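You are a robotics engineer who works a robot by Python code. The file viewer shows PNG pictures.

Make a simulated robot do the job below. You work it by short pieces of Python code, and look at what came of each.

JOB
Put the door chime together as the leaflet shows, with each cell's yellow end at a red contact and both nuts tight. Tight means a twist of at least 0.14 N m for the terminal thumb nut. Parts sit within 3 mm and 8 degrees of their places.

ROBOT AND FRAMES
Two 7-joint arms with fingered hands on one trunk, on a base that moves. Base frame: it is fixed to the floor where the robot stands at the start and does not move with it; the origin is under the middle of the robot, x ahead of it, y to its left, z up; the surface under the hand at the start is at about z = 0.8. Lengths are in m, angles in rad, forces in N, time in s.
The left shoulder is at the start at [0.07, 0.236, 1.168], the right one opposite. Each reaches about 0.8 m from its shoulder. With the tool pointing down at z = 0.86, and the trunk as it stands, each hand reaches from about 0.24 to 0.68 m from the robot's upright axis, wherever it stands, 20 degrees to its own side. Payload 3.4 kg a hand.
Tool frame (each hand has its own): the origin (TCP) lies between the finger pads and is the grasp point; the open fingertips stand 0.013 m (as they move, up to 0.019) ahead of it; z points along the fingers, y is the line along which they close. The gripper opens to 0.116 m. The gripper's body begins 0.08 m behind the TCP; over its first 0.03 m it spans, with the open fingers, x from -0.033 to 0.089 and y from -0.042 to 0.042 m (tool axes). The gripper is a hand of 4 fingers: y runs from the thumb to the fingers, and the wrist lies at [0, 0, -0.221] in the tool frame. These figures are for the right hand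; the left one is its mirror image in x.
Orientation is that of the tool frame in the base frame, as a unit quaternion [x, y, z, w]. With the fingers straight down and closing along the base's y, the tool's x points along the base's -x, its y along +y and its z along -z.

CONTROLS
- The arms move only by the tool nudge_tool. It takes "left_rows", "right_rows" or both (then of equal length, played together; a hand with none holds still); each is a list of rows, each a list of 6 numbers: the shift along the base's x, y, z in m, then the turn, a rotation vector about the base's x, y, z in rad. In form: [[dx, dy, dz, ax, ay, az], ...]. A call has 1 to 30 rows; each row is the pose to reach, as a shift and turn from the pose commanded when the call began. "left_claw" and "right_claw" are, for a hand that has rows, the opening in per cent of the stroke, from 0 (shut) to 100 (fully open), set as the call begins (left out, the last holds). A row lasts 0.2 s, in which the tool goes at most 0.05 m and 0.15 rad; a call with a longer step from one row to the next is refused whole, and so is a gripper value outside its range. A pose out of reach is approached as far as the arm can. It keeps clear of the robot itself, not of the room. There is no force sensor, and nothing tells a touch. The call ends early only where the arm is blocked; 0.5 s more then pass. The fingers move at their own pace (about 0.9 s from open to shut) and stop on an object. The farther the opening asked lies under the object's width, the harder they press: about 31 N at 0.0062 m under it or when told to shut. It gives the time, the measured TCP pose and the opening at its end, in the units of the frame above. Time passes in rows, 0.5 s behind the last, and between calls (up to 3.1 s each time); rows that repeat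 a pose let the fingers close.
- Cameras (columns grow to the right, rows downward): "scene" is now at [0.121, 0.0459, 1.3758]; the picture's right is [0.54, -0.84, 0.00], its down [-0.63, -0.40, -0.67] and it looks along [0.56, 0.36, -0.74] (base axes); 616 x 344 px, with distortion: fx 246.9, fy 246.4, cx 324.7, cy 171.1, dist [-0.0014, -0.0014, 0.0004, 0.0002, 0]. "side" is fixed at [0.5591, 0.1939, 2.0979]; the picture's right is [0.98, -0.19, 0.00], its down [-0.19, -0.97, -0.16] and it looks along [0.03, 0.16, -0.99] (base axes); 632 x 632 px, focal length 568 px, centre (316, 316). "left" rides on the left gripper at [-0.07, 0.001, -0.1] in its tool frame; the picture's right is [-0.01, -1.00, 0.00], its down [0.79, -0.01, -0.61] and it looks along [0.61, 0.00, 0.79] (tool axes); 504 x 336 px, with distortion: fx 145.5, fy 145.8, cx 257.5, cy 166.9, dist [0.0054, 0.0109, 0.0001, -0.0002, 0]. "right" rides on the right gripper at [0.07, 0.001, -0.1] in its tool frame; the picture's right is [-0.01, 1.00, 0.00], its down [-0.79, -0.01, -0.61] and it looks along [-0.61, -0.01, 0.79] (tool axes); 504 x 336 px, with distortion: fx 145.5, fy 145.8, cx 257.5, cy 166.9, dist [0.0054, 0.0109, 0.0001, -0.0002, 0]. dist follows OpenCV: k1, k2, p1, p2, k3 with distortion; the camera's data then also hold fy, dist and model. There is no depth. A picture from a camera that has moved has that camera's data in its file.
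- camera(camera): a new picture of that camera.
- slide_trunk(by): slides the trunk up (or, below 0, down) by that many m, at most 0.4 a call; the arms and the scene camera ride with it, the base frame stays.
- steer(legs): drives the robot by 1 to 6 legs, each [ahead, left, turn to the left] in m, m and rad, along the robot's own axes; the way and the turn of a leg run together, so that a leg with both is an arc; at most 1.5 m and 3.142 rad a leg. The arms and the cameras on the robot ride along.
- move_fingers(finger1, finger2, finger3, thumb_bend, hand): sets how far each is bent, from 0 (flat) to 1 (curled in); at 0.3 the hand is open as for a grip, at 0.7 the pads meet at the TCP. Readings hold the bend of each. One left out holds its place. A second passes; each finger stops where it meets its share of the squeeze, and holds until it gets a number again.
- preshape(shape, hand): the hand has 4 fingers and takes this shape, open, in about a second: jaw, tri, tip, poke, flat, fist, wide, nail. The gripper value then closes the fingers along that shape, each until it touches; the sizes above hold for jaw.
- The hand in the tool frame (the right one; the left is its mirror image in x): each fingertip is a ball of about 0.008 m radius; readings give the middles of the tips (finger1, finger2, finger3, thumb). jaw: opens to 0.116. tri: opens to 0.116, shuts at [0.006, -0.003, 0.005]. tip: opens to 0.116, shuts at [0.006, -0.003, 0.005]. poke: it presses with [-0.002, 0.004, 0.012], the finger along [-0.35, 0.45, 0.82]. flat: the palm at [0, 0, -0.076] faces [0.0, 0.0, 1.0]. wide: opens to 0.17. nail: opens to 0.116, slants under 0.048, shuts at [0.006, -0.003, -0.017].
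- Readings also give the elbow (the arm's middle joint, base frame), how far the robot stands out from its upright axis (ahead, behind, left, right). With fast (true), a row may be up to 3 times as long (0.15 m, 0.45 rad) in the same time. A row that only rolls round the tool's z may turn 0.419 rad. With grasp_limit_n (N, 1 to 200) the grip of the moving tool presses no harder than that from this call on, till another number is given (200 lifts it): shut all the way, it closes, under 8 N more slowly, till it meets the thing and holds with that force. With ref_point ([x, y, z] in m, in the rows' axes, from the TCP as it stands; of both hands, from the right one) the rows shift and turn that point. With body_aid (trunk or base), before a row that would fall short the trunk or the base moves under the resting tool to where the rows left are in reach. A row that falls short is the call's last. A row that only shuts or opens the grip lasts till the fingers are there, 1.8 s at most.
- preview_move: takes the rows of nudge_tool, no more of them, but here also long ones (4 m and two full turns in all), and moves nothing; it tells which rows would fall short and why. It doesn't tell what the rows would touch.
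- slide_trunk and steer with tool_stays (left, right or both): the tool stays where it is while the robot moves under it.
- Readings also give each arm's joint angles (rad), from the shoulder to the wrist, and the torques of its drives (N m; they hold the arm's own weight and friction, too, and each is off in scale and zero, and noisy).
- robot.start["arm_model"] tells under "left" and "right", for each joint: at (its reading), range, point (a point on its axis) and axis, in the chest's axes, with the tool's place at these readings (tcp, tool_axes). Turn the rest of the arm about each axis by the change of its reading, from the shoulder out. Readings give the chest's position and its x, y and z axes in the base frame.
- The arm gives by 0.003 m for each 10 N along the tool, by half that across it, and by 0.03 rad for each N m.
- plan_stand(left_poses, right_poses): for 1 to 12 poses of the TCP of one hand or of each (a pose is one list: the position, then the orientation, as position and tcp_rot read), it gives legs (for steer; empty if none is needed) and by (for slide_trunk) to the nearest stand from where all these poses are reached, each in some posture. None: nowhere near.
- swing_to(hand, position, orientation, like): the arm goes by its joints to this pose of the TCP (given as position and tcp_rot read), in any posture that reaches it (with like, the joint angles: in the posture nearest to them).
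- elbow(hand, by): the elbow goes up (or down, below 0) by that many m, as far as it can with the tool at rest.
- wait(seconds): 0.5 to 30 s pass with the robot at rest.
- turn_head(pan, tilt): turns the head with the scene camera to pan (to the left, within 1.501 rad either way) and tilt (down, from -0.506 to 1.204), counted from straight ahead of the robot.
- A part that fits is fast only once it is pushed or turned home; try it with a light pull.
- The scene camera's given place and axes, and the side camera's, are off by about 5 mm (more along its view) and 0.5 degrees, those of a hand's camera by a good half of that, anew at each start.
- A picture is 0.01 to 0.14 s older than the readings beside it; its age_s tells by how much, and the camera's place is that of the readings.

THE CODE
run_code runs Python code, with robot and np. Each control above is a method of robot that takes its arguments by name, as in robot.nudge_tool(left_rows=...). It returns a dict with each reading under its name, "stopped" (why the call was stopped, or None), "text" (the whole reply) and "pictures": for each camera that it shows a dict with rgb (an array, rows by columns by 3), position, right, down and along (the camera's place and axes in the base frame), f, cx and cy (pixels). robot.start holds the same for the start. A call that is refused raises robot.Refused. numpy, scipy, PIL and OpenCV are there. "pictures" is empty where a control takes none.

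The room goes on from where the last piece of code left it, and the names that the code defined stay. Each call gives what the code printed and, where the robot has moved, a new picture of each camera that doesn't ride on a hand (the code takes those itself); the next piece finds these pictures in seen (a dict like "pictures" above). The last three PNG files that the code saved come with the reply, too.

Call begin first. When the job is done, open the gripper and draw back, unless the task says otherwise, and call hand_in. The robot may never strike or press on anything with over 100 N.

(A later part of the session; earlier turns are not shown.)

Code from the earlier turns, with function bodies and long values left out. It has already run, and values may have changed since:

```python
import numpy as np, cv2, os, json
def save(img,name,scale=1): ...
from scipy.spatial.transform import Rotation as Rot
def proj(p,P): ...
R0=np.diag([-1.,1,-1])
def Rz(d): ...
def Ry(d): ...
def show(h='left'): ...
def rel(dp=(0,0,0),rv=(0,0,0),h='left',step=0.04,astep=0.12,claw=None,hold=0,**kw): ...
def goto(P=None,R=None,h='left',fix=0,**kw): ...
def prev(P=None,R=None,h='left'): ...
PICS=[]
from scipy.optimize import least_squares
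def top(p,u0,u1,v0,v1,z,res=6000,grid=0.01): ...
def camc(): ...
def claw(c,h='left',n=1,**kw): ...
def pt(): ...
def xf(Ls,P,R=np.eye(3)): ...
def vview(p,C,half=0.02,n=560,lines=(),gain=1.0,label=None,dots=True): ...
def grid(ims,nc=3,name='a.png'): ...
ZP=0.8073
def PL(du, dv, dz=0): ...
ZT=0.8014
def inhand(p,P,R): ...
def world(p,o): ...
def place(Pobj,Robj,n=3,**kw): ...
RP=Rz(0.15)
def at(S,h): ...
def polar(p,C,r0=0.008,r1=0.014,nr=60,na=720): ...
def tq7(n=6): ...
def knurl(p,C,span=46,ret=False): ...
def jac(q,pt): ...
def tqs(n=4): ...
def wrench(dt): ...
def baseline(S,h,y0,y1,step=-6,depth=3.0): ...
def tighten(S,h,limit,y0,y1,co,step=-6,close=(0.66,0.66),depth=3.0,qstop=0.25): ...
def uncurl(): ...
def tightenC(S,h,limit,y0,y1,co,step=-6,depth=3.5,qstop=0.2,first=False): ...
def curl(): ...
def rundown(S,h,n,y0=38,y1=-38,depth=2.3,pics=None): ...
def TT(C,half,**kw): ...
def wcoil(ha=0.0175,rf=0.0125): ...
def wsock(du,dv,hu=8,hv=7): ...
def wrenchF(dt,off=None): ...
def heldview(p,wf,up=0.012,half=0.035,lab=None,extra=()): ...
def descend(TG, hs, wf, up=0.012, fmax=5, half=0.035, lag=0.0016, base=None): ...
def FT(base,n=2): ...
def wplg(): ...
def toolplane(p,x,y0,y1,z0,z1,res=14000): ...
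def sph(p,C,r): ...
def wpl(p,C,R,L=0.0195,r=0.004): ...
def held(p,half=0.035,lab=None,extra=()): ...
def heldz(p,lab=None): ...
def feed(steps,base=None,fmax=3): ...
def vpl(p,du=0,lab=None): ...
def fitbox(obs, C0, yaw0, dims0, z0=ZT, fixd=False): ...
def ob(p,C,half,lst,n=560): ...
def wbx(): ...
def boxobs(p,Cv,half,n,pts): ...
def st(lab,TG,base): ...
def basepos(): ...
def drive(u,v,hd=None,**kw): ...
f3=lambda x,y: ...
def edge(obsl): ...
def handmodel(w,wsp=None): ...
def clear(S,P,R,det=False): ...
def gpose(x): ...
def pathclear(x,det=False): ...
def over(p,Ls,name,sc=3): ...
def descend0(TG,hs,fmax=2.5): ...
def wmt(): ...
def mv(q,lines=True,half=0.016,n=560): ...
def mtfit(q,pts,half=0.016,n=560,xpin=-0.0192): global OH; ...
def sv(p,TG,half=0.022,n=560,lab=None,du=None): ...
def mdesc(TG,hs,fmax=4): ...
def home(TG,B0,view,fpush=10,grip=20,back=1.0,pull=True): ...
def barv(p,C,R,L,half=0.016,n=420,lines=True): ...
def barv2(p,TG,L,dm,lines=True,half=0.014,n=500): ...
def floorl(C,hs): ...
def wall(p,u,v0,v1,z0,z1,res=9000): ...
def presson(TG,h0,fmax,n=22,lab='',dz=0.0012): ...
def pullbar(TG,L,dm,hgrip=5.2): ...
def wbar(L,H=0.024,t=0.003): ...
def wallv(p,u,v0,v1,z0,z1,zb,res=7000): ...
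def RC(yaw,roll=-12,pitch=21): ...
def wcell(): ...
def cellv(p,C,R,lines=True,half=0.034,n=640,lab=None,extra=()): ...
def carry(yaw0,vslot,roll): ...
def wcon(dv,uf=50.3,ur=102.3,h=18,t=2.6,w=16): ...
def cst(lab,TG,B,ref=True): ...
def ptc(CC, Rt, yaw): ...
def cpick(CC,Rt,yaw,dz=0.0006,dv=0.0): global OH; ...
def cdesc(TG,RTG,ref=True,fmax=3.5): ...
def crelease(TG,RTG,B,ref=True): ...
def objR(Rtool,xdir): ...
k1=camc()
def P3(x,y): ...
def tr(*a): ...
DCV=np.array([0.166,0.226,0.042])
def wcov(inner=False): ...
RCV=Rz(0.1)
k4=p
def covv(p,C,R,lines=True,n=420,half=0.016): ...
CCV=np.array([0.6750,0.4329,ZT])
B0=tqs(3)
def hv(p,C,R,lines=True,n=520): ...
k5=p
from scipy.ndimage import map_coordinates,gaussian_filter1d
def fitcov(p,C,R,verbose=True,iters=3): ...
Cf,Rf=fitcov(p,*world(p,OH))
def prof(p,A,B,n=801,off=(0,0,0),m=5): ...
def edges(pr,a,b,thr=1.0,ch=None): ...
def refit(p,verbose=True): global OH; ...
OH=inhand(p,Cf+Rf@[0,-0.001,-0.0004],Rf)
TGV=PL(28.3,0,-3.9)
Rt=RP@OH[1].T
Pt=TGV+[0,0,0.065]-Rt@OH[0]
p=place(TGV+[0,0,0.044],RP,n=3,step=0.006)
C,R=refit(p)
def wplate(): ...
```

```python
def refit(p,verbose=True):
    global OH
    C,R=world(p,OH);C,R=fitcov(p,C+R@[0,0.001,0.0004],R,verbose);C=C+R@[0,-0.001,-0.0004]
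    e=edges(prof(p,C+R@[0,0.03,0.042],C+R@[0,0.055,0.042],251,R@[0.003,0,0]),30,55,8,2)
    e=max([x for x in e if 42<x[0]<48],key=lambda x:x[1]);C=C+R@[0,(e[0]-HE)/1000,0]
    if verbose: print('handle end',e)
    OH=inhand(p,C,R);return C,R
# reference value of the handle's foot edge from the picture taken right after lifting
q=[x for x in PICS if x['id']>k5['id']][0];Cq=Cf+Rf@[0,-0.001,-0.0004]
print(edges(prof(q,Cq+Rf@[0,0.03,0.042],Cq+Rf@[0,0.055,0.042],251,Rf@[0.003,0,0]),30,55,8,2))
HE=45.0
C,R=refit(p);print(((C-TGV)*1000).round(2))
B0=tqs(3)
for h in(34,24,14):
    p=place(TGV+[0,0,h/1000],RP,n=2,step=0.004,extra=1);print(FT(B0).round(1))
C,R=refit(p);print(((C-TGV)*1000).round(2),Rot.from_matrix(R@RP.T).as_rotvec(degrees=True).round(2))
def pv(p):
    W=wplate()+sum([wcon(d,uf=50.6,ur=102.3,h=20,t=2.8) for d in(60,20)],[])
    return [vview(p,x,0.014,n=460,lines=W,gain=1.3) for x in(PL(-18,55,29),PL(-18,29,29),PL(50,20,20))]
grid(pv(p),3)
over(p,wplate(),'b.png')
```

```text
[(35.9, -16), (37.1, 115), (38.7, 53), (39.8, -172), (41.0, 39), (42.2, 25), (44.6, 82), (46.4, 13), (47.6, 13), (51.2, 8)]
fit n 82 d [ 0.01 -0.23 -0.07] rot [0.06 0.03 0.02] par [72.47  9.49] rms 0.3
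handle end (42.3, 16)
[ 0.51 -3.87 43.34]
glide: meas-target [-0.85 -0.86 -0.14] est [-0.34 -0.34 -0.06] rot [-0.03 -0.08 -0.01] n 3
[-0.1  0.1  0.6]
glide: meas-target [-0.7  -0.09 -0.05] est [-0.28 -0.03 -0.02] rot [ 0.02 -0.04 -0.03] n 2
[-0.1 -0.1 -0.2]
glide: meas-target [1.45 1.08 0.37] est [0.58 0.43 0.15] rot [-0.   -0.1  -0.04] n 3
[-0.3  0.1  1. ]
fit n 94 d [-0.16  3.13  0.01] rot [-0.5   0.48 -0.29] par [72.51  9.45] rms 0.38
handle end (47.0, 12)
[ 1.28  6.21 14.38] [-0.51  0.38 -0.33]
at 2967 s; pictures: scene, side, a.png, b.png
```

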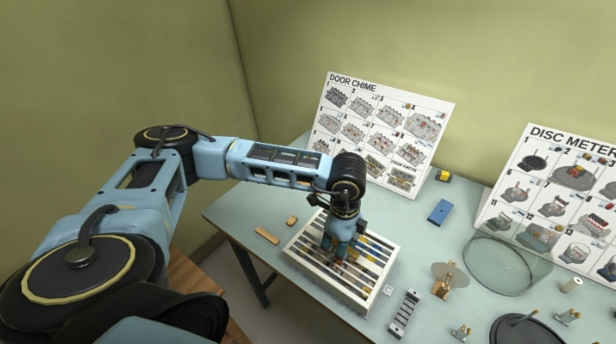

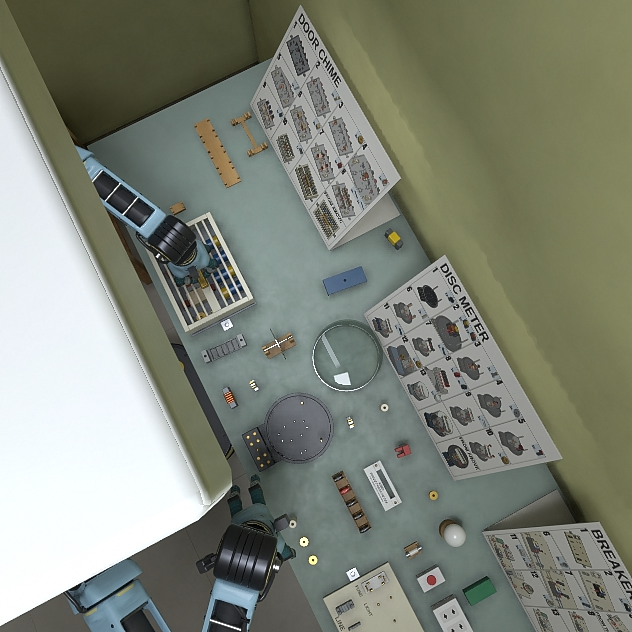

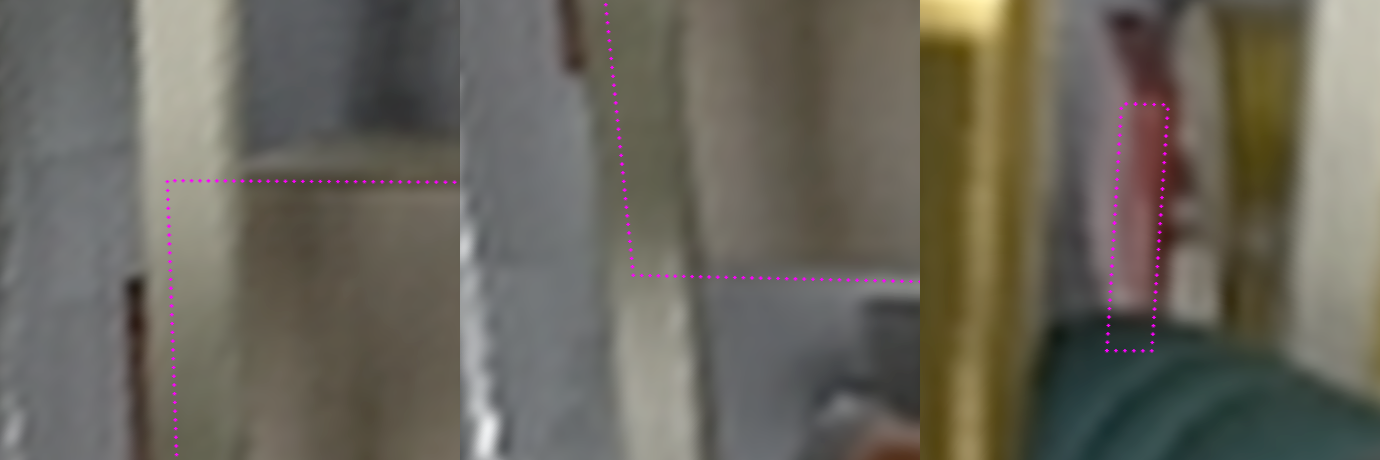

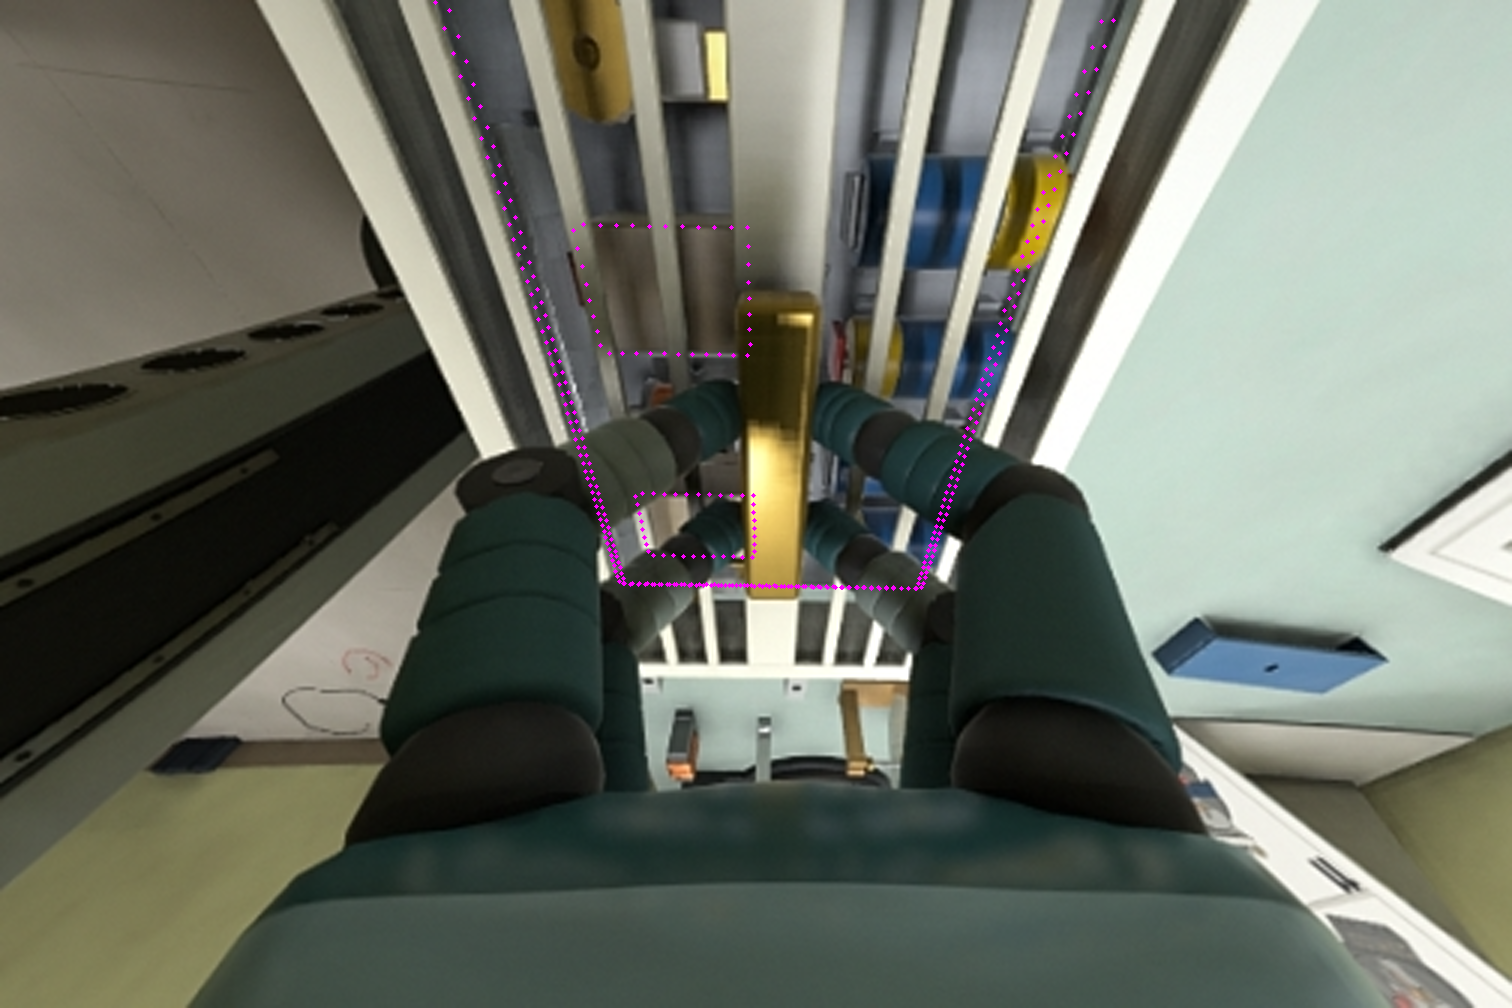

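```python
def refit(p,verbose=True):
    global OH
    C,R=world(p,OH);C,R=fitcov(p,C+R@[0,0.001,0.0004],R,verbose);C=C+R@[0,-0.001,-0.0004];OH=inhand(p,C,R);return C,R
OH=(OH[0]+OH[1]@np.array([0,-0.002,0]),OH[1])
C,R=refit(p);print(((C-TGV)*1000).round(2),OH[0].round(4))
p=place(TGV+[0,0,0.012],RP,n=3,step=0.003);print(FT(B0).round(1))
C,R=refit(p);print(((C-TGV)*1000).round(2),Rot.from_matrix(R@RP.T).as_rotvec(degrees=True).round(2),OH[0].round(4))
def hend(p,C,R): return vview(p,C+R@[0,0.043,0.048],0.014,n=460,lines=xf(wcov(),C,R),gain=1.0)
ims=pv(p)+[hend(q,Cq,Rf),hend(p,C,R),vview(p,C+R@[0,-0.112,0.01],0.03,n=460,lines=wplate()+xf([np.array([[-0.08,-0.1102,0],[0.08,-0.1102,0]])],C,R),gain=1.3)]
grid(ims,3)
```

```text
fit n 94 d [ 0.02 -0.49 -0.13] rot [0.13 0.   0.06] par [72.56  9.48] rms 0.19
[ 1.29  3.72 14.26] [ 0.0004 -0.0012  0.052 ]
glide: meas-target [-0.06  0.61 -0.37] est [-0.02  0.25 -0.15] rot [-0.13  0.09 -0.24] n 4
[-0.1 -0.   0.2]
fit n 95 d [-0.01  0.66  0.18] rot [-0.16 -0.05 -0.04] par [72.5   9.49] rms 0.4
[-0.08  1.27 11.81] [-0.29  0.04 -0.28] [-0.0003 -0.0012  0.0519]
at 2970 s; pictures: scene, side, a.png
```

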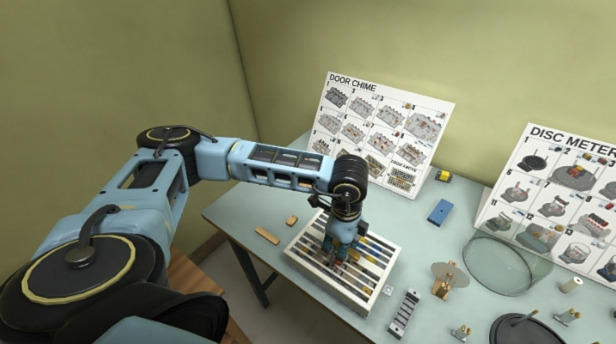

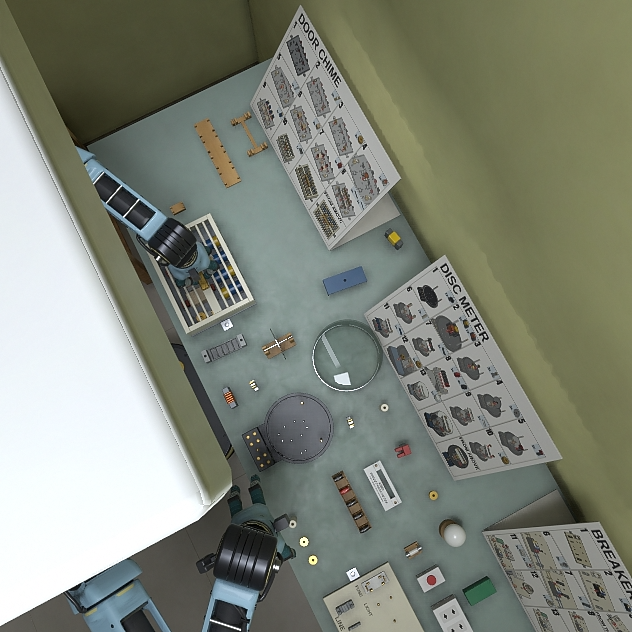

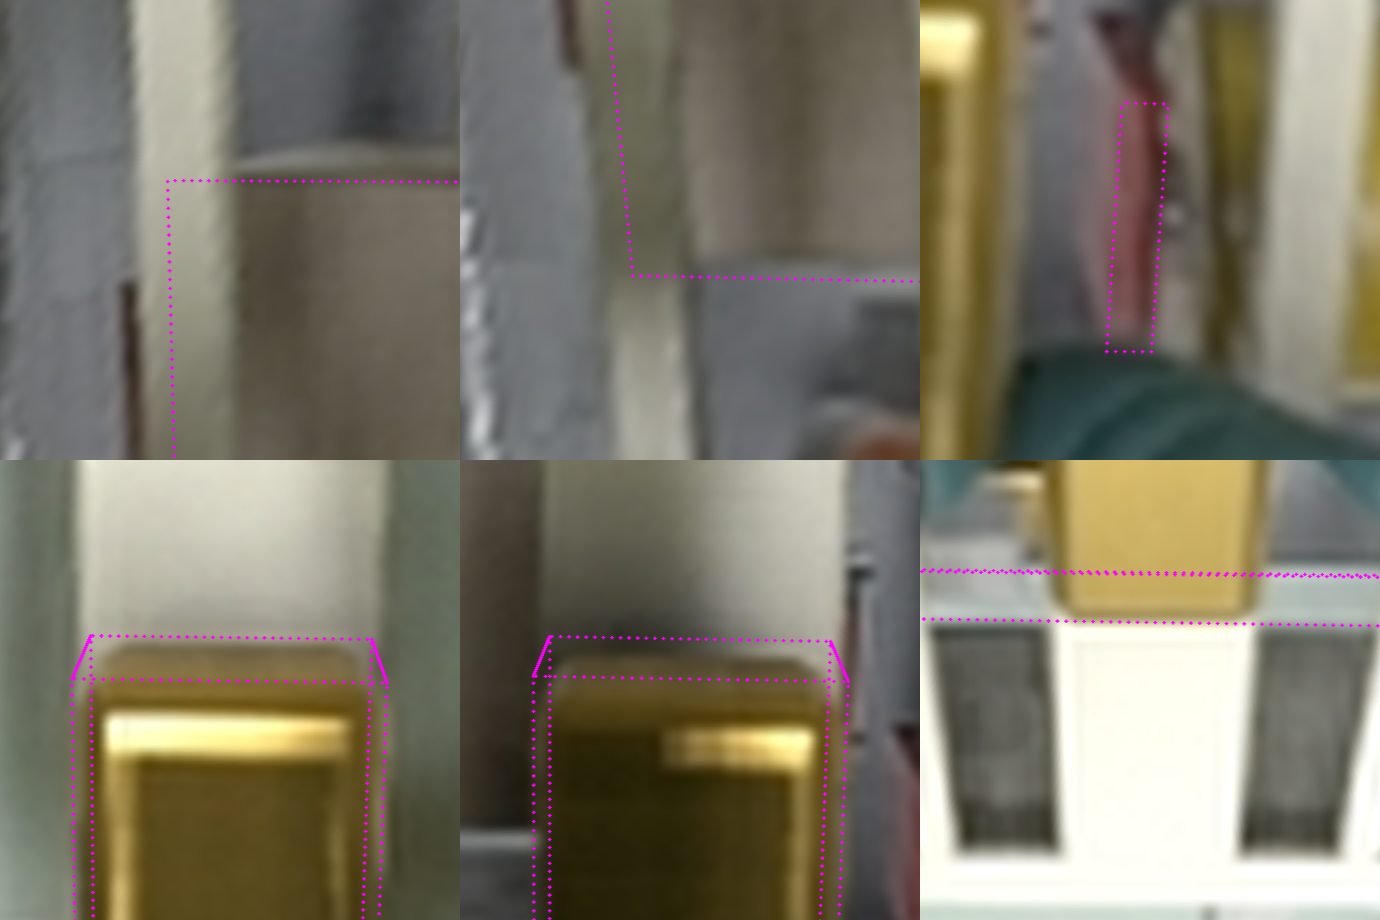

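```python
OH=(OH[0]+OH[1]@np.array([0,-0.00075,0]),OH[1])
rel([-0.0002,-0.0005,-0.003],np.radians([0.15,0,0.22]),hold=1,step=0.002)
B0=tqs(3)
for k in range(14):
    p=camc();C,R=world(p,OH);F=FT(B0)
    print(k,((C-TGV)*1000).round(2),Rot.from_matrix(R@RP.T).as_rotvec(degrees=True).round(2),'F',F.round(1))
    if -F[2]>6: break
    rel([0,0,-0.0012],hold=1,step=0.002)
C,R=fitcov(p,C+R@[0,0.001,0.0004],R);C=C+R@[0,-0.001,-0.0004]
print(((C-TGV)*1000).round(2),Rot.from_matrix(R@RP.T).as_rotvec(degrees=True).round(2))
over(p,wplate(),'b.png')
```

```text
0 [ 0.12 -1.56  9.25] [-0.27  0.14  0.19] F [-0.   0.1  0.5]
1 [ 0.26 -0.13  8.08] [-0.25  0.11  0.21] F [ 0.  -0.1  0.3]
2 [-0.58 -0.98  6.18] [-0.25  0.17  0.16] F [ 0.  -0.1 -0.2]
3 [ 0.39 -0.57  5.44] [-0.26  0.12  0.19] F [-0.  -0.1 -0.1]
4 [ 0.56 -1.06  4.54] [-0.26  0.08  0.19] F [-0.  0.  0.]
5 [-0.52 -1.83  3.18] [-0.21  0.11  0.19] F [-0.  0. -0.]
6 [-0.61 -0.26  2.31] [-0.24  0.12  0.2 ] F [ 0.2  0.1 -0.3]
7 [-0.61  0.14  1.84] [-0.26  0.07  0.2 ] F [-0.6 -0.1 -0.2]
8 [-0.43 -0.11  1.64] [-0.22  0.01  0.19] F [-1.1 -1.2 -2.5]
9 [0.24 0.53 1.7 ] [-0.23 -0.03  0.19] F [-2.6 -1.8 -7.7]
fit n 95 d [0.17 0.64 0.18] rot [ 0.06 -0.08 -0.13] par [72.62  9.54] rms 0.2
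[0.41 1.17 1.87] [-0.17 -0.1   0.06]
at 2981 s; pictures: scene, side, b.png
```

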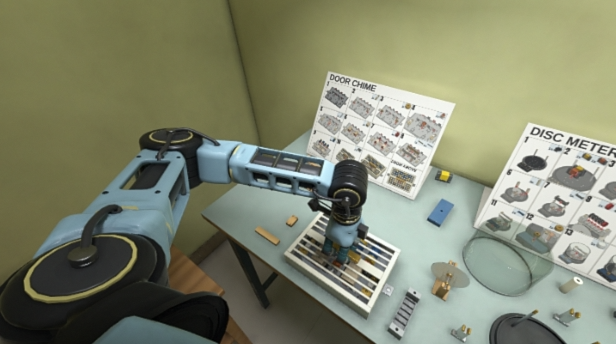

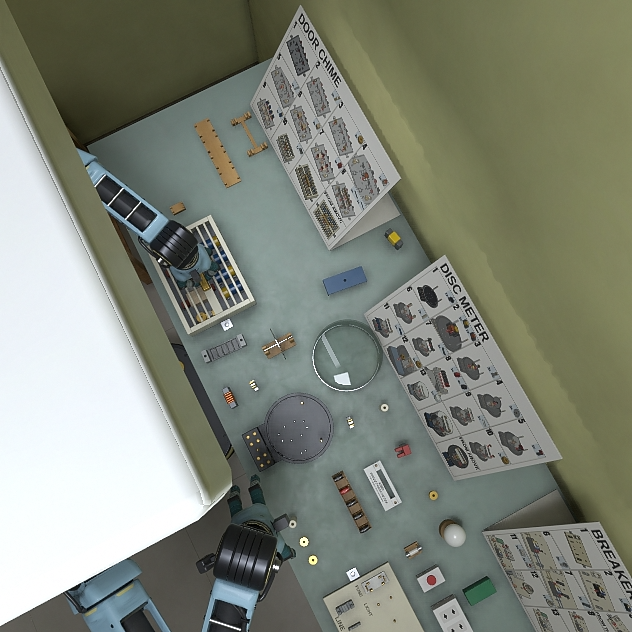

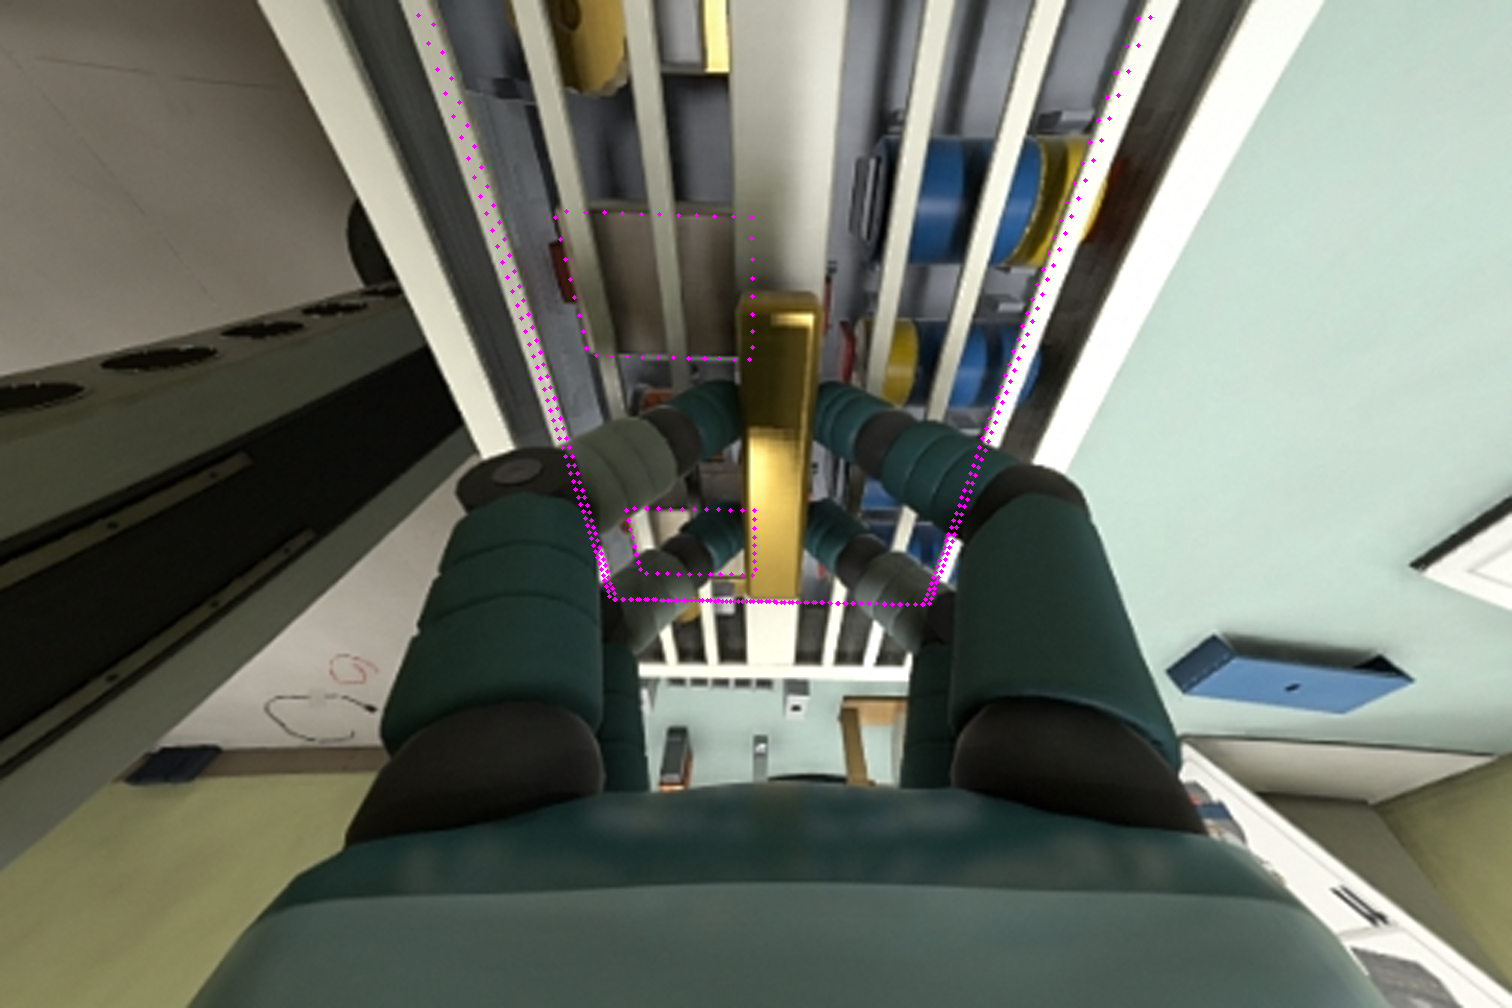

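```python
def vst(lab):
    F=FT(B0);p=camc();C,R=world(p,OH)
    print(lab,((C-TGV)*1000).round(2),Rot.from_matrix(R@RP.T).as_rotvec(degrees=True).round(2),'F',F.round(1));return p,F,C-TGV
rel([0.0004,0.0004,0.0018],hold=1,step=0.002);vst('ease')
for d in([0.002,0,0],[-0.004,0,0],[0.002,0,0],[0,0.002,0],[0,-0.004,0],[0,0.002,0]):
    rel(d,hold=1,step=0.001);vst(str(d))
for k in range(8):
    rel([0,0,-0.0012],hold=1,step=0.002);p,F,e=vst('push%d'%k)
    if -F[2]>16: break
C,R=world(p,OH);C,R=fitcov(p,C+R@[0,0.001,0.0004],R);C=C+R@[0,-0.001,-0.0004]
print(((C-TGV)*1000).round(2),Rot.from_matrix(R@RP.T).as_rotvec(degrees=True).round(2))
```

```text
ease [0.17 0.52 1.84] [-0.27 -0.04  0.22] F [-2.3 -0.8 -2.7]
[0.002, 0, 0] [0.32 0.09 1.21] [-0.15  0.11  0.17] F [ 2.9 -0.2 -2.5]
[-0.004, 0, 0] [0.62 0.63 0.62] [-0.21 -0.12  0.22] F [-4.2  0.1 -1.9]
[0.002, 0, 0] [0.59 0.62 0.6 ] [-0.19 -0.01  0.22] F [-2.8 -0.2 -2.4]
[0, 0.002, 0] [0.59 0.74 0.61] [-0.2   0.01  0.21] F [-1.6  2.5 -2.4]
[0, -0.004, 0] [-0.05 -0.16  1.19] [-0.1   0.03  0.2 ] F [ 0.8 -4.  -2.6]
[0, 0.002, 0] [-0.04 -0.26  1.22] [-0.17 -0.04  0.13] F [-1.4 -1.  -2.3]
push0 [-0.01 -0.25  1.18] [-0.18 -0.03  0.08] F [-0.5  0.6 -4.8]
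push1 [-0.03 -0.24  1.08] [-0.18 -0.04  0.08] F [ 0.1  0.4 -7.7]
push2 [ 0.01 -0.25  0.99] [-0.19 -0.06  0.08] F [  0.2   0.1 -10. ]
push3 [-0.01 -0.28  0.89] [-0.19 -0.07  0.16] F [  0.1   0.  -12.5]
push4 [ 0.48 -0.26  0.78] [-0.22 -0.03  0.28] F [  0.4  -0.3 -15. ]
push5 [ 0.49 -0.26  0.67] [-0.22 -0.04  0.28] F [  0.7  -0.5 -17.4]
fit n 95 d [0.02 0.62 0.77] rot [ 0.07 -0.09 -0.12] par [72.56  9.51] rms 0.23
[0.52 0.36 1.44] [-0.15 -0.12  0.15]
at 2997 s; pictures: scene, side
```

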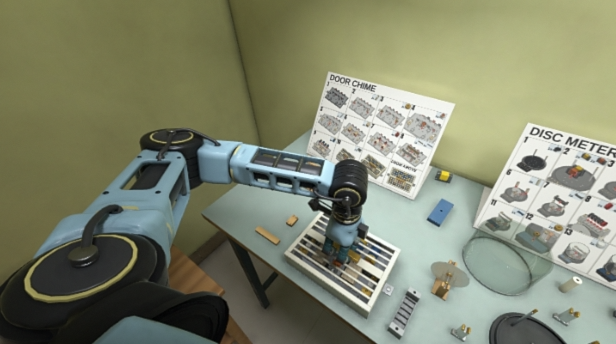

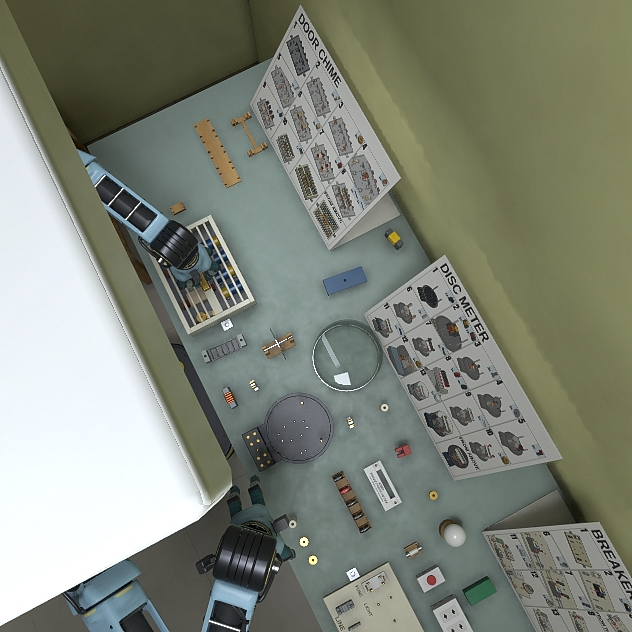

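```python
for k in range(10):
    rel([0,0,0.0012],hold=1,step=0.002);p,F,e=vst('up%d'%k)
    if F[2]>3 or e[2]>0.0024: break
for k in range(5):
    if -F[2]>1.5: break
    rel([0,0,-0.001],hold=1,step=0.002);p,F,e=vst('down%d'%k)
pt()
```

```text
up0 [ 0.51 -0.23  0.72] [-0.22 -0.02  0.28] F [  0.8  -0.3 -14.8]
up1 [ 0.39 -0.19  0.78] [-0.17  0.09  0.27] F [  0.5  -0.  -12.7]
up2 [ 0.35 -0.15  0.89] [-0.15  0.02  0.27] F [-1.3 -0.7 -9.9]
up3 [ 0.33 -0.14  0.99] [-0.14  0.03  0.27] F [-2.  -0.6 -7.2]
up4 [ 0.29 -0.18  1.09] [-0.18  0.09  0.27] F [-2.1 -0.5 -4.7]
up5 [ 0.3  -0.25  1.15] [-0.23  0.07  0.28] F [-2.2 -0.5 -2.3]
up6 [0.29 0.39 1.53] [-0.13  0.11  0.15] F [-2.1  0.   0.1]
up7 [0.25 0.39 1.73] [-0.13  0.12  0.24] F [-2.   0.   6.2]
down0 [0.27 0.39 1.63] [-0.13  0.11  0.16] F [-1.6 -0.2  3.6]
down1 [0.36 0.37 1.53] [-0.13  0.12  0.16] F [0.5 0.9 1.5]
down2 [0.24 0.32 1.43] [-0.13  0.1   0.24] F [-1.1 -0.1 -1.7]
0.0164 [0.67, 0.67, 0.66, 0.64] [[-19.3, 13.3, 4.0], [19.1, 13.3, 3.8], [19.1, -13.5, 4.2], [-18.8, -14.6, 3.1]]
at 3008 s; pictures: scene, side
```

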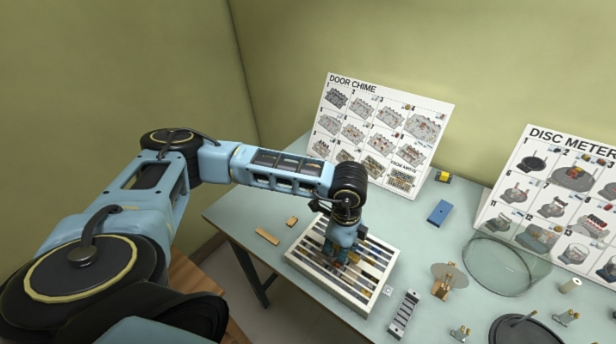

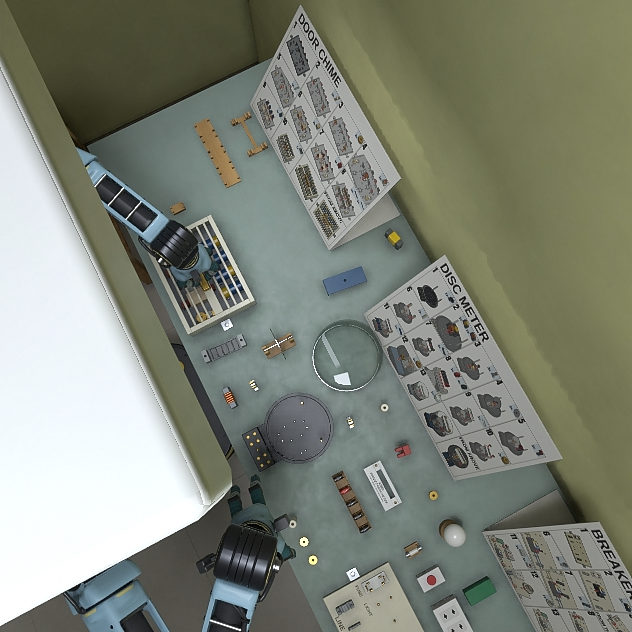

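```python
rel([0,0,0.0008],hold=1,step=0.002)
claw(19.5,n=5,grasp_limit_n=14);pt()
rel([0,0,0.016],hold=1,step=0.003)
rel([0,0,0.05],hold=1,step=0.01)
claw(100,n=4)
goto([0.55,0.42,0.93],Rz(0)@R0,step=0.02)
goto([0.585,0.42,0.895],Rz(0)@Ry(35)@R0,step=0.015);show()
z1=camc();print(z1['position'])
over(z1,[],'b.png')
ims=[vview(z1,np.array([0.5715,v,ZT+0.004]),0.016,n=500,gain=1.3) for v in(0.531,0.42,0.309)]
goto([0.55,0.47,0.94],Rz(45)@R0,step=0.02)
goto([0.488,0.555,0.895],Rz(90)@Ry(35)@R0,step=0.015);show()
z2=camc();print(z2['position'])
over(z2,[],'c.png')
ims+=[vview(z2,np.array([u,0.5335,ZT+0.004]),0.016,n=500,gain=1.3) for u in(0.407,0.488,0.569)]
grid(ims,3)
```

```text
0.023 [0.65, 0.65, 0.64, 0.62] [[-18.7, 16.8, 3.0], [19.0, 15.4, 2.7], [18.9, -16.9, 2.6], [-18.5, -16.5, 4.0]]
left P [0.5838 0.4204 0.8958] rpy [-0.32 34.86  0.05] w 0.1157 q [1.381, 0.346, -1.573, 0.834, -1.358, 1.932, -1.045] stop None
[0.6932 0.4218 0.9363]
left P [0.488  0.5536 0.8936] rpy [-0.01 34.69 90.02] w 0.1157 q [1.183, 1.545, -1.503, 1.857, -1.038, 1.136, 0.089] stop None
[0.4868 0.663  0.9346]
at 3026 s; pictures: scene, side, b.png, c.png, a.png
```

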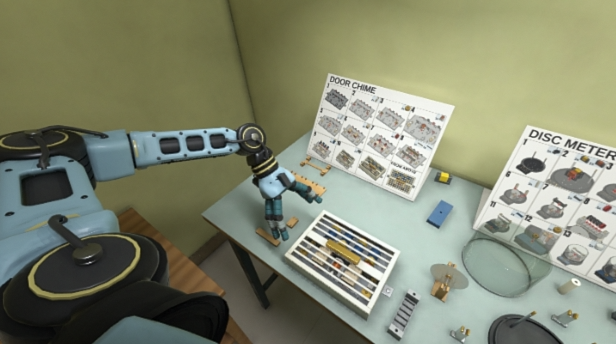

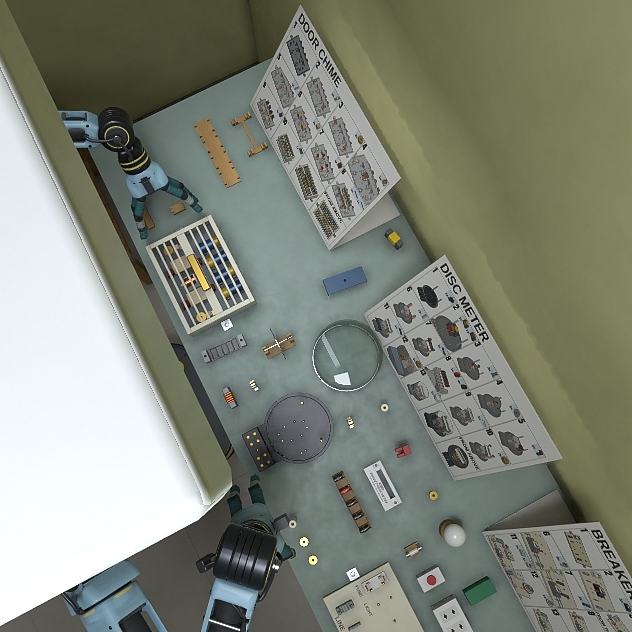

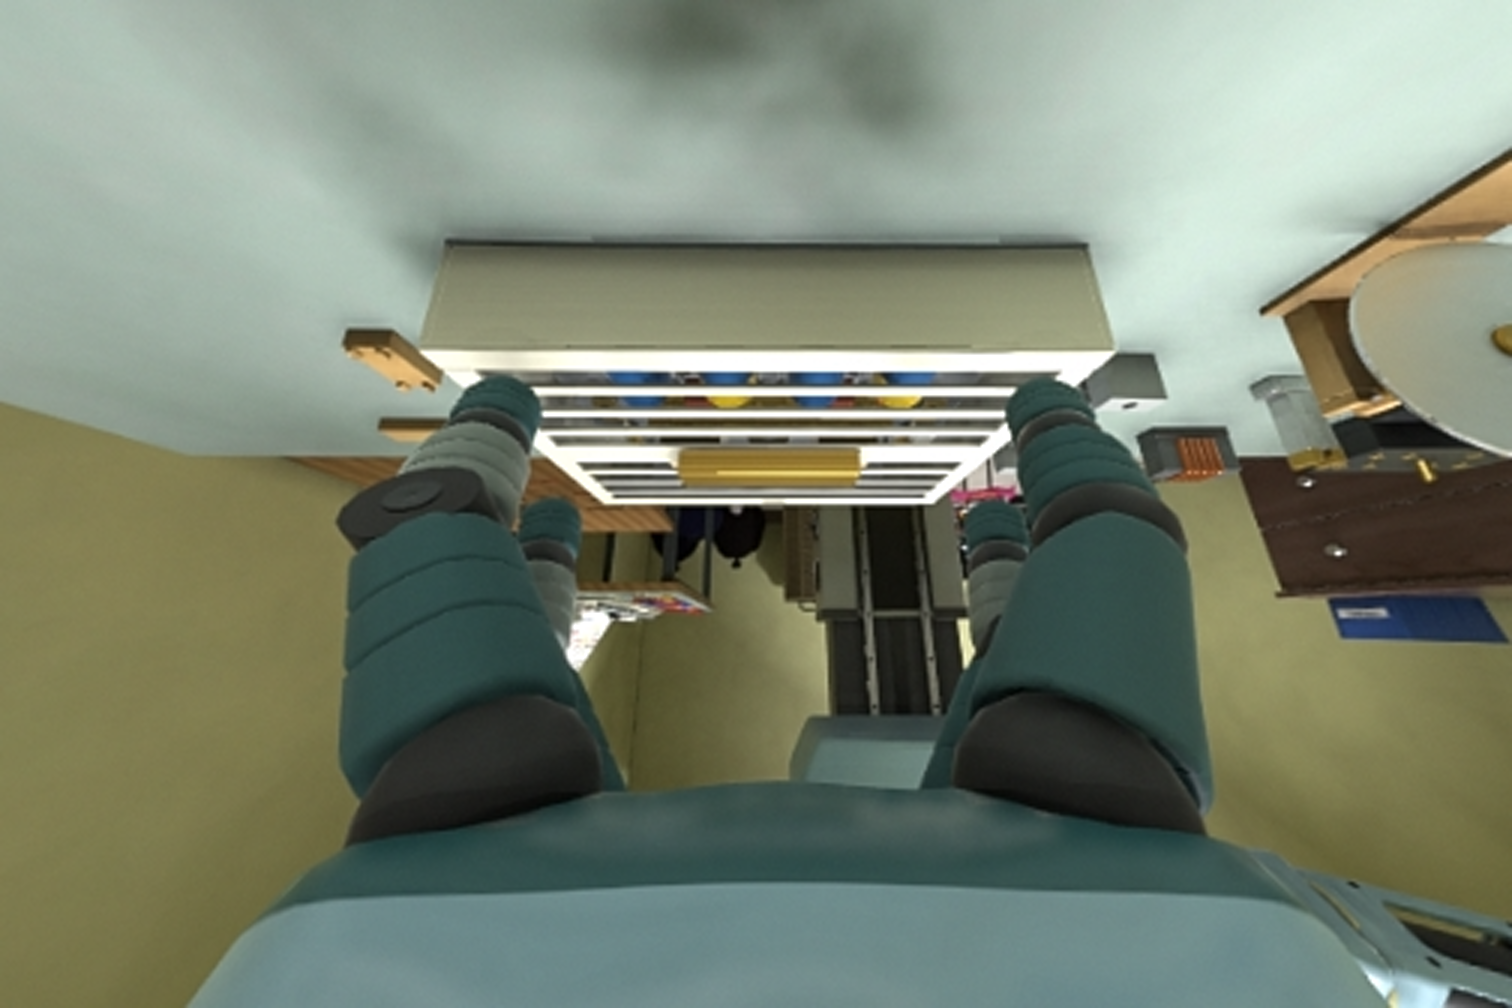

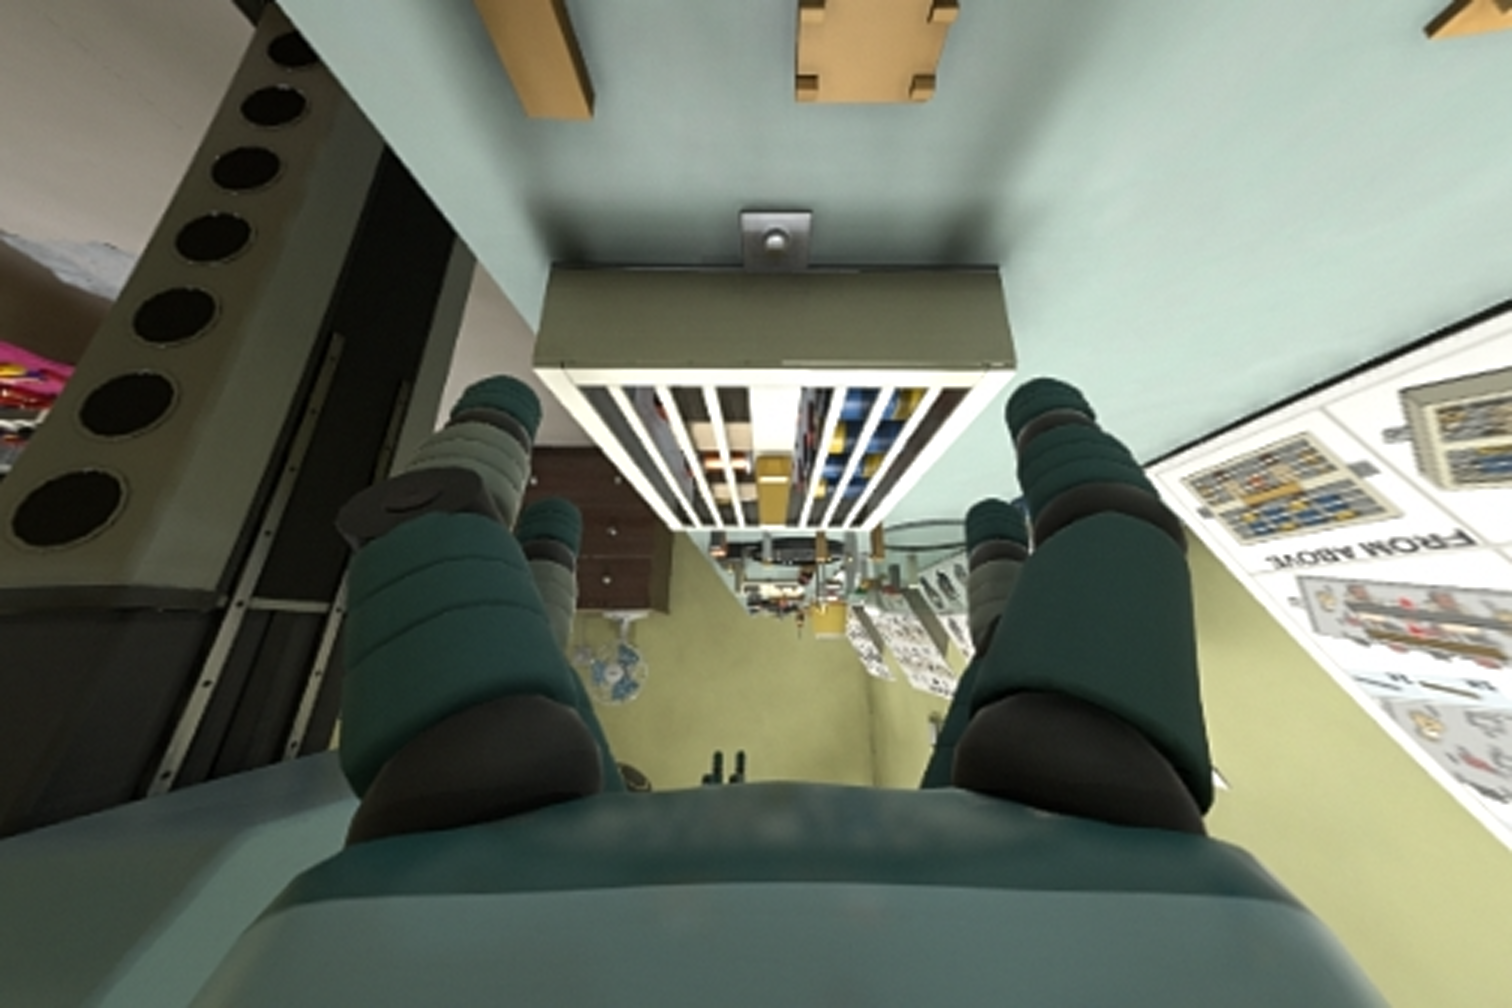

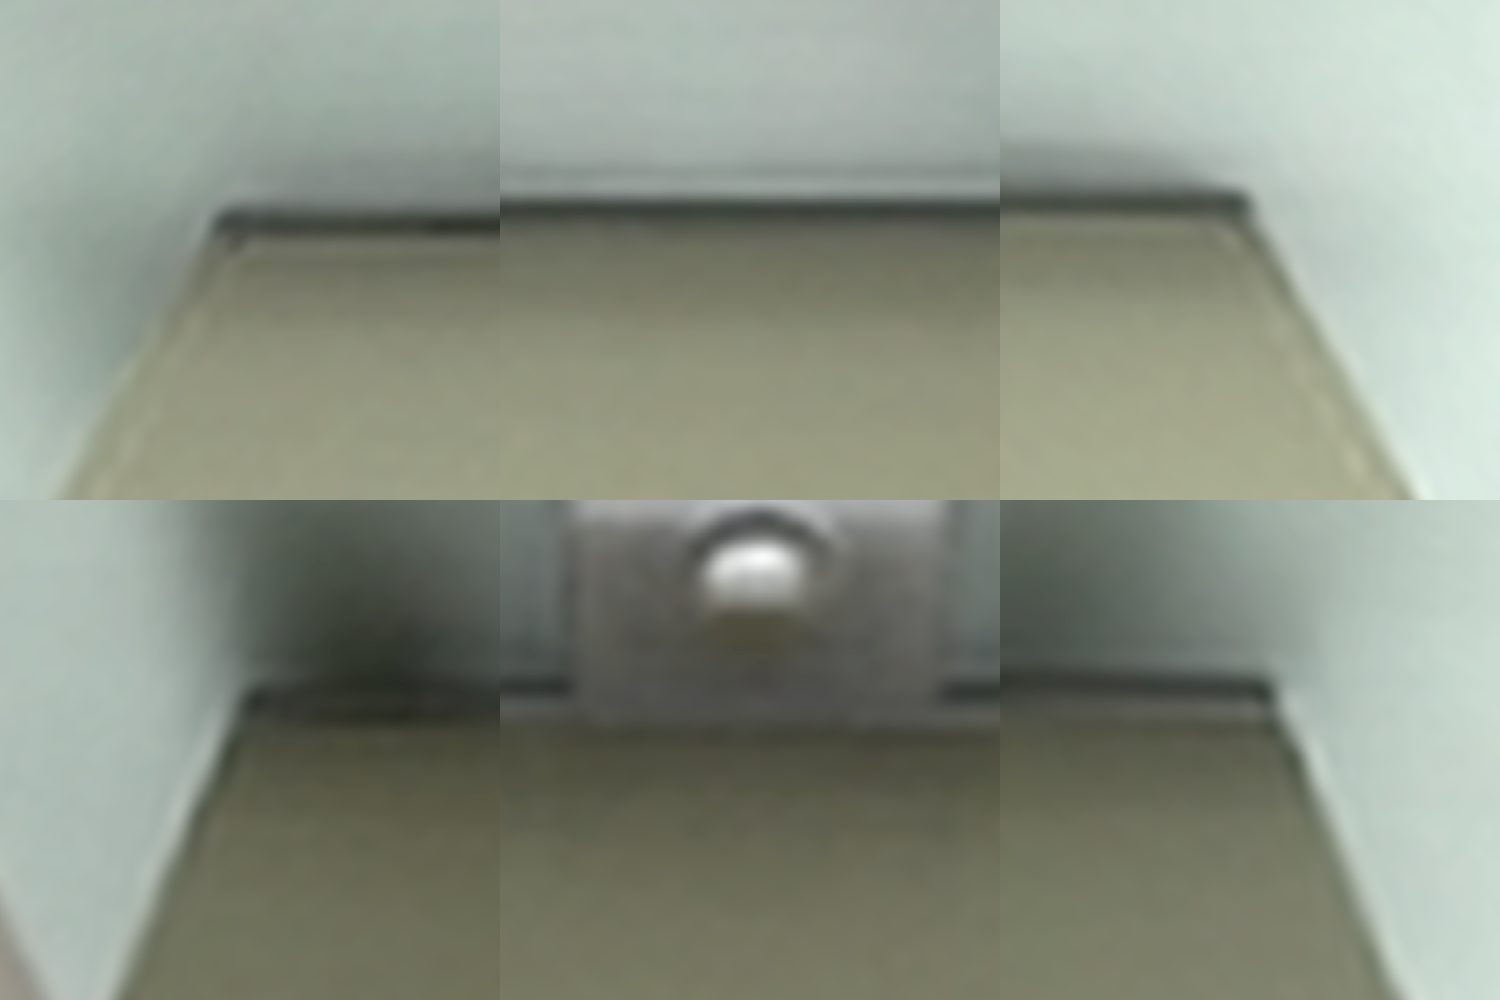

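```python
goto([0.48,0.50,0.94],Rz(90)@R0,step=0.02)
ims=[]
for u in(0.445,0.478):
    goto([u,0.385,0.925],Rz(90)@R0,step=0.02)
    q=camc();ims.append(top(q,0.41,0.51,0.39,0.45,ZP+0.018,8000))
over(q,[],'b.png')
n=min(i.shape[0] for i in ims);m=min(i.shape[1] for i in ims)
grid([i[:n,:m] for i in ims],2,'a.png')
goto([0.47,0.50,1.00],Rz(45)@R0,step=0.03)
goto([0.44,0.62,1.05],Rz(0)@R0,step=0.03)
drive(0.02,0.24,0);show()
s0=robot.start['pictures']['side']['rgb'];s1=robot.camera(camera='side')['pictures']['side']['rgb']
save(np.hstack([s0,s1]),'c.png')
```

```text
base [ 0.015  0.24  -0.099] None
left P [0.3592 0.6244 1.0502] rpy [0.24 0.08 0.31] w 0.1157 q [1.51, 1.658, -1.213, 2.182, -1.396, 1.812, -1.019] stop None
at 3037 s; pictures: scene, side, b.png, a.png, c.png
```

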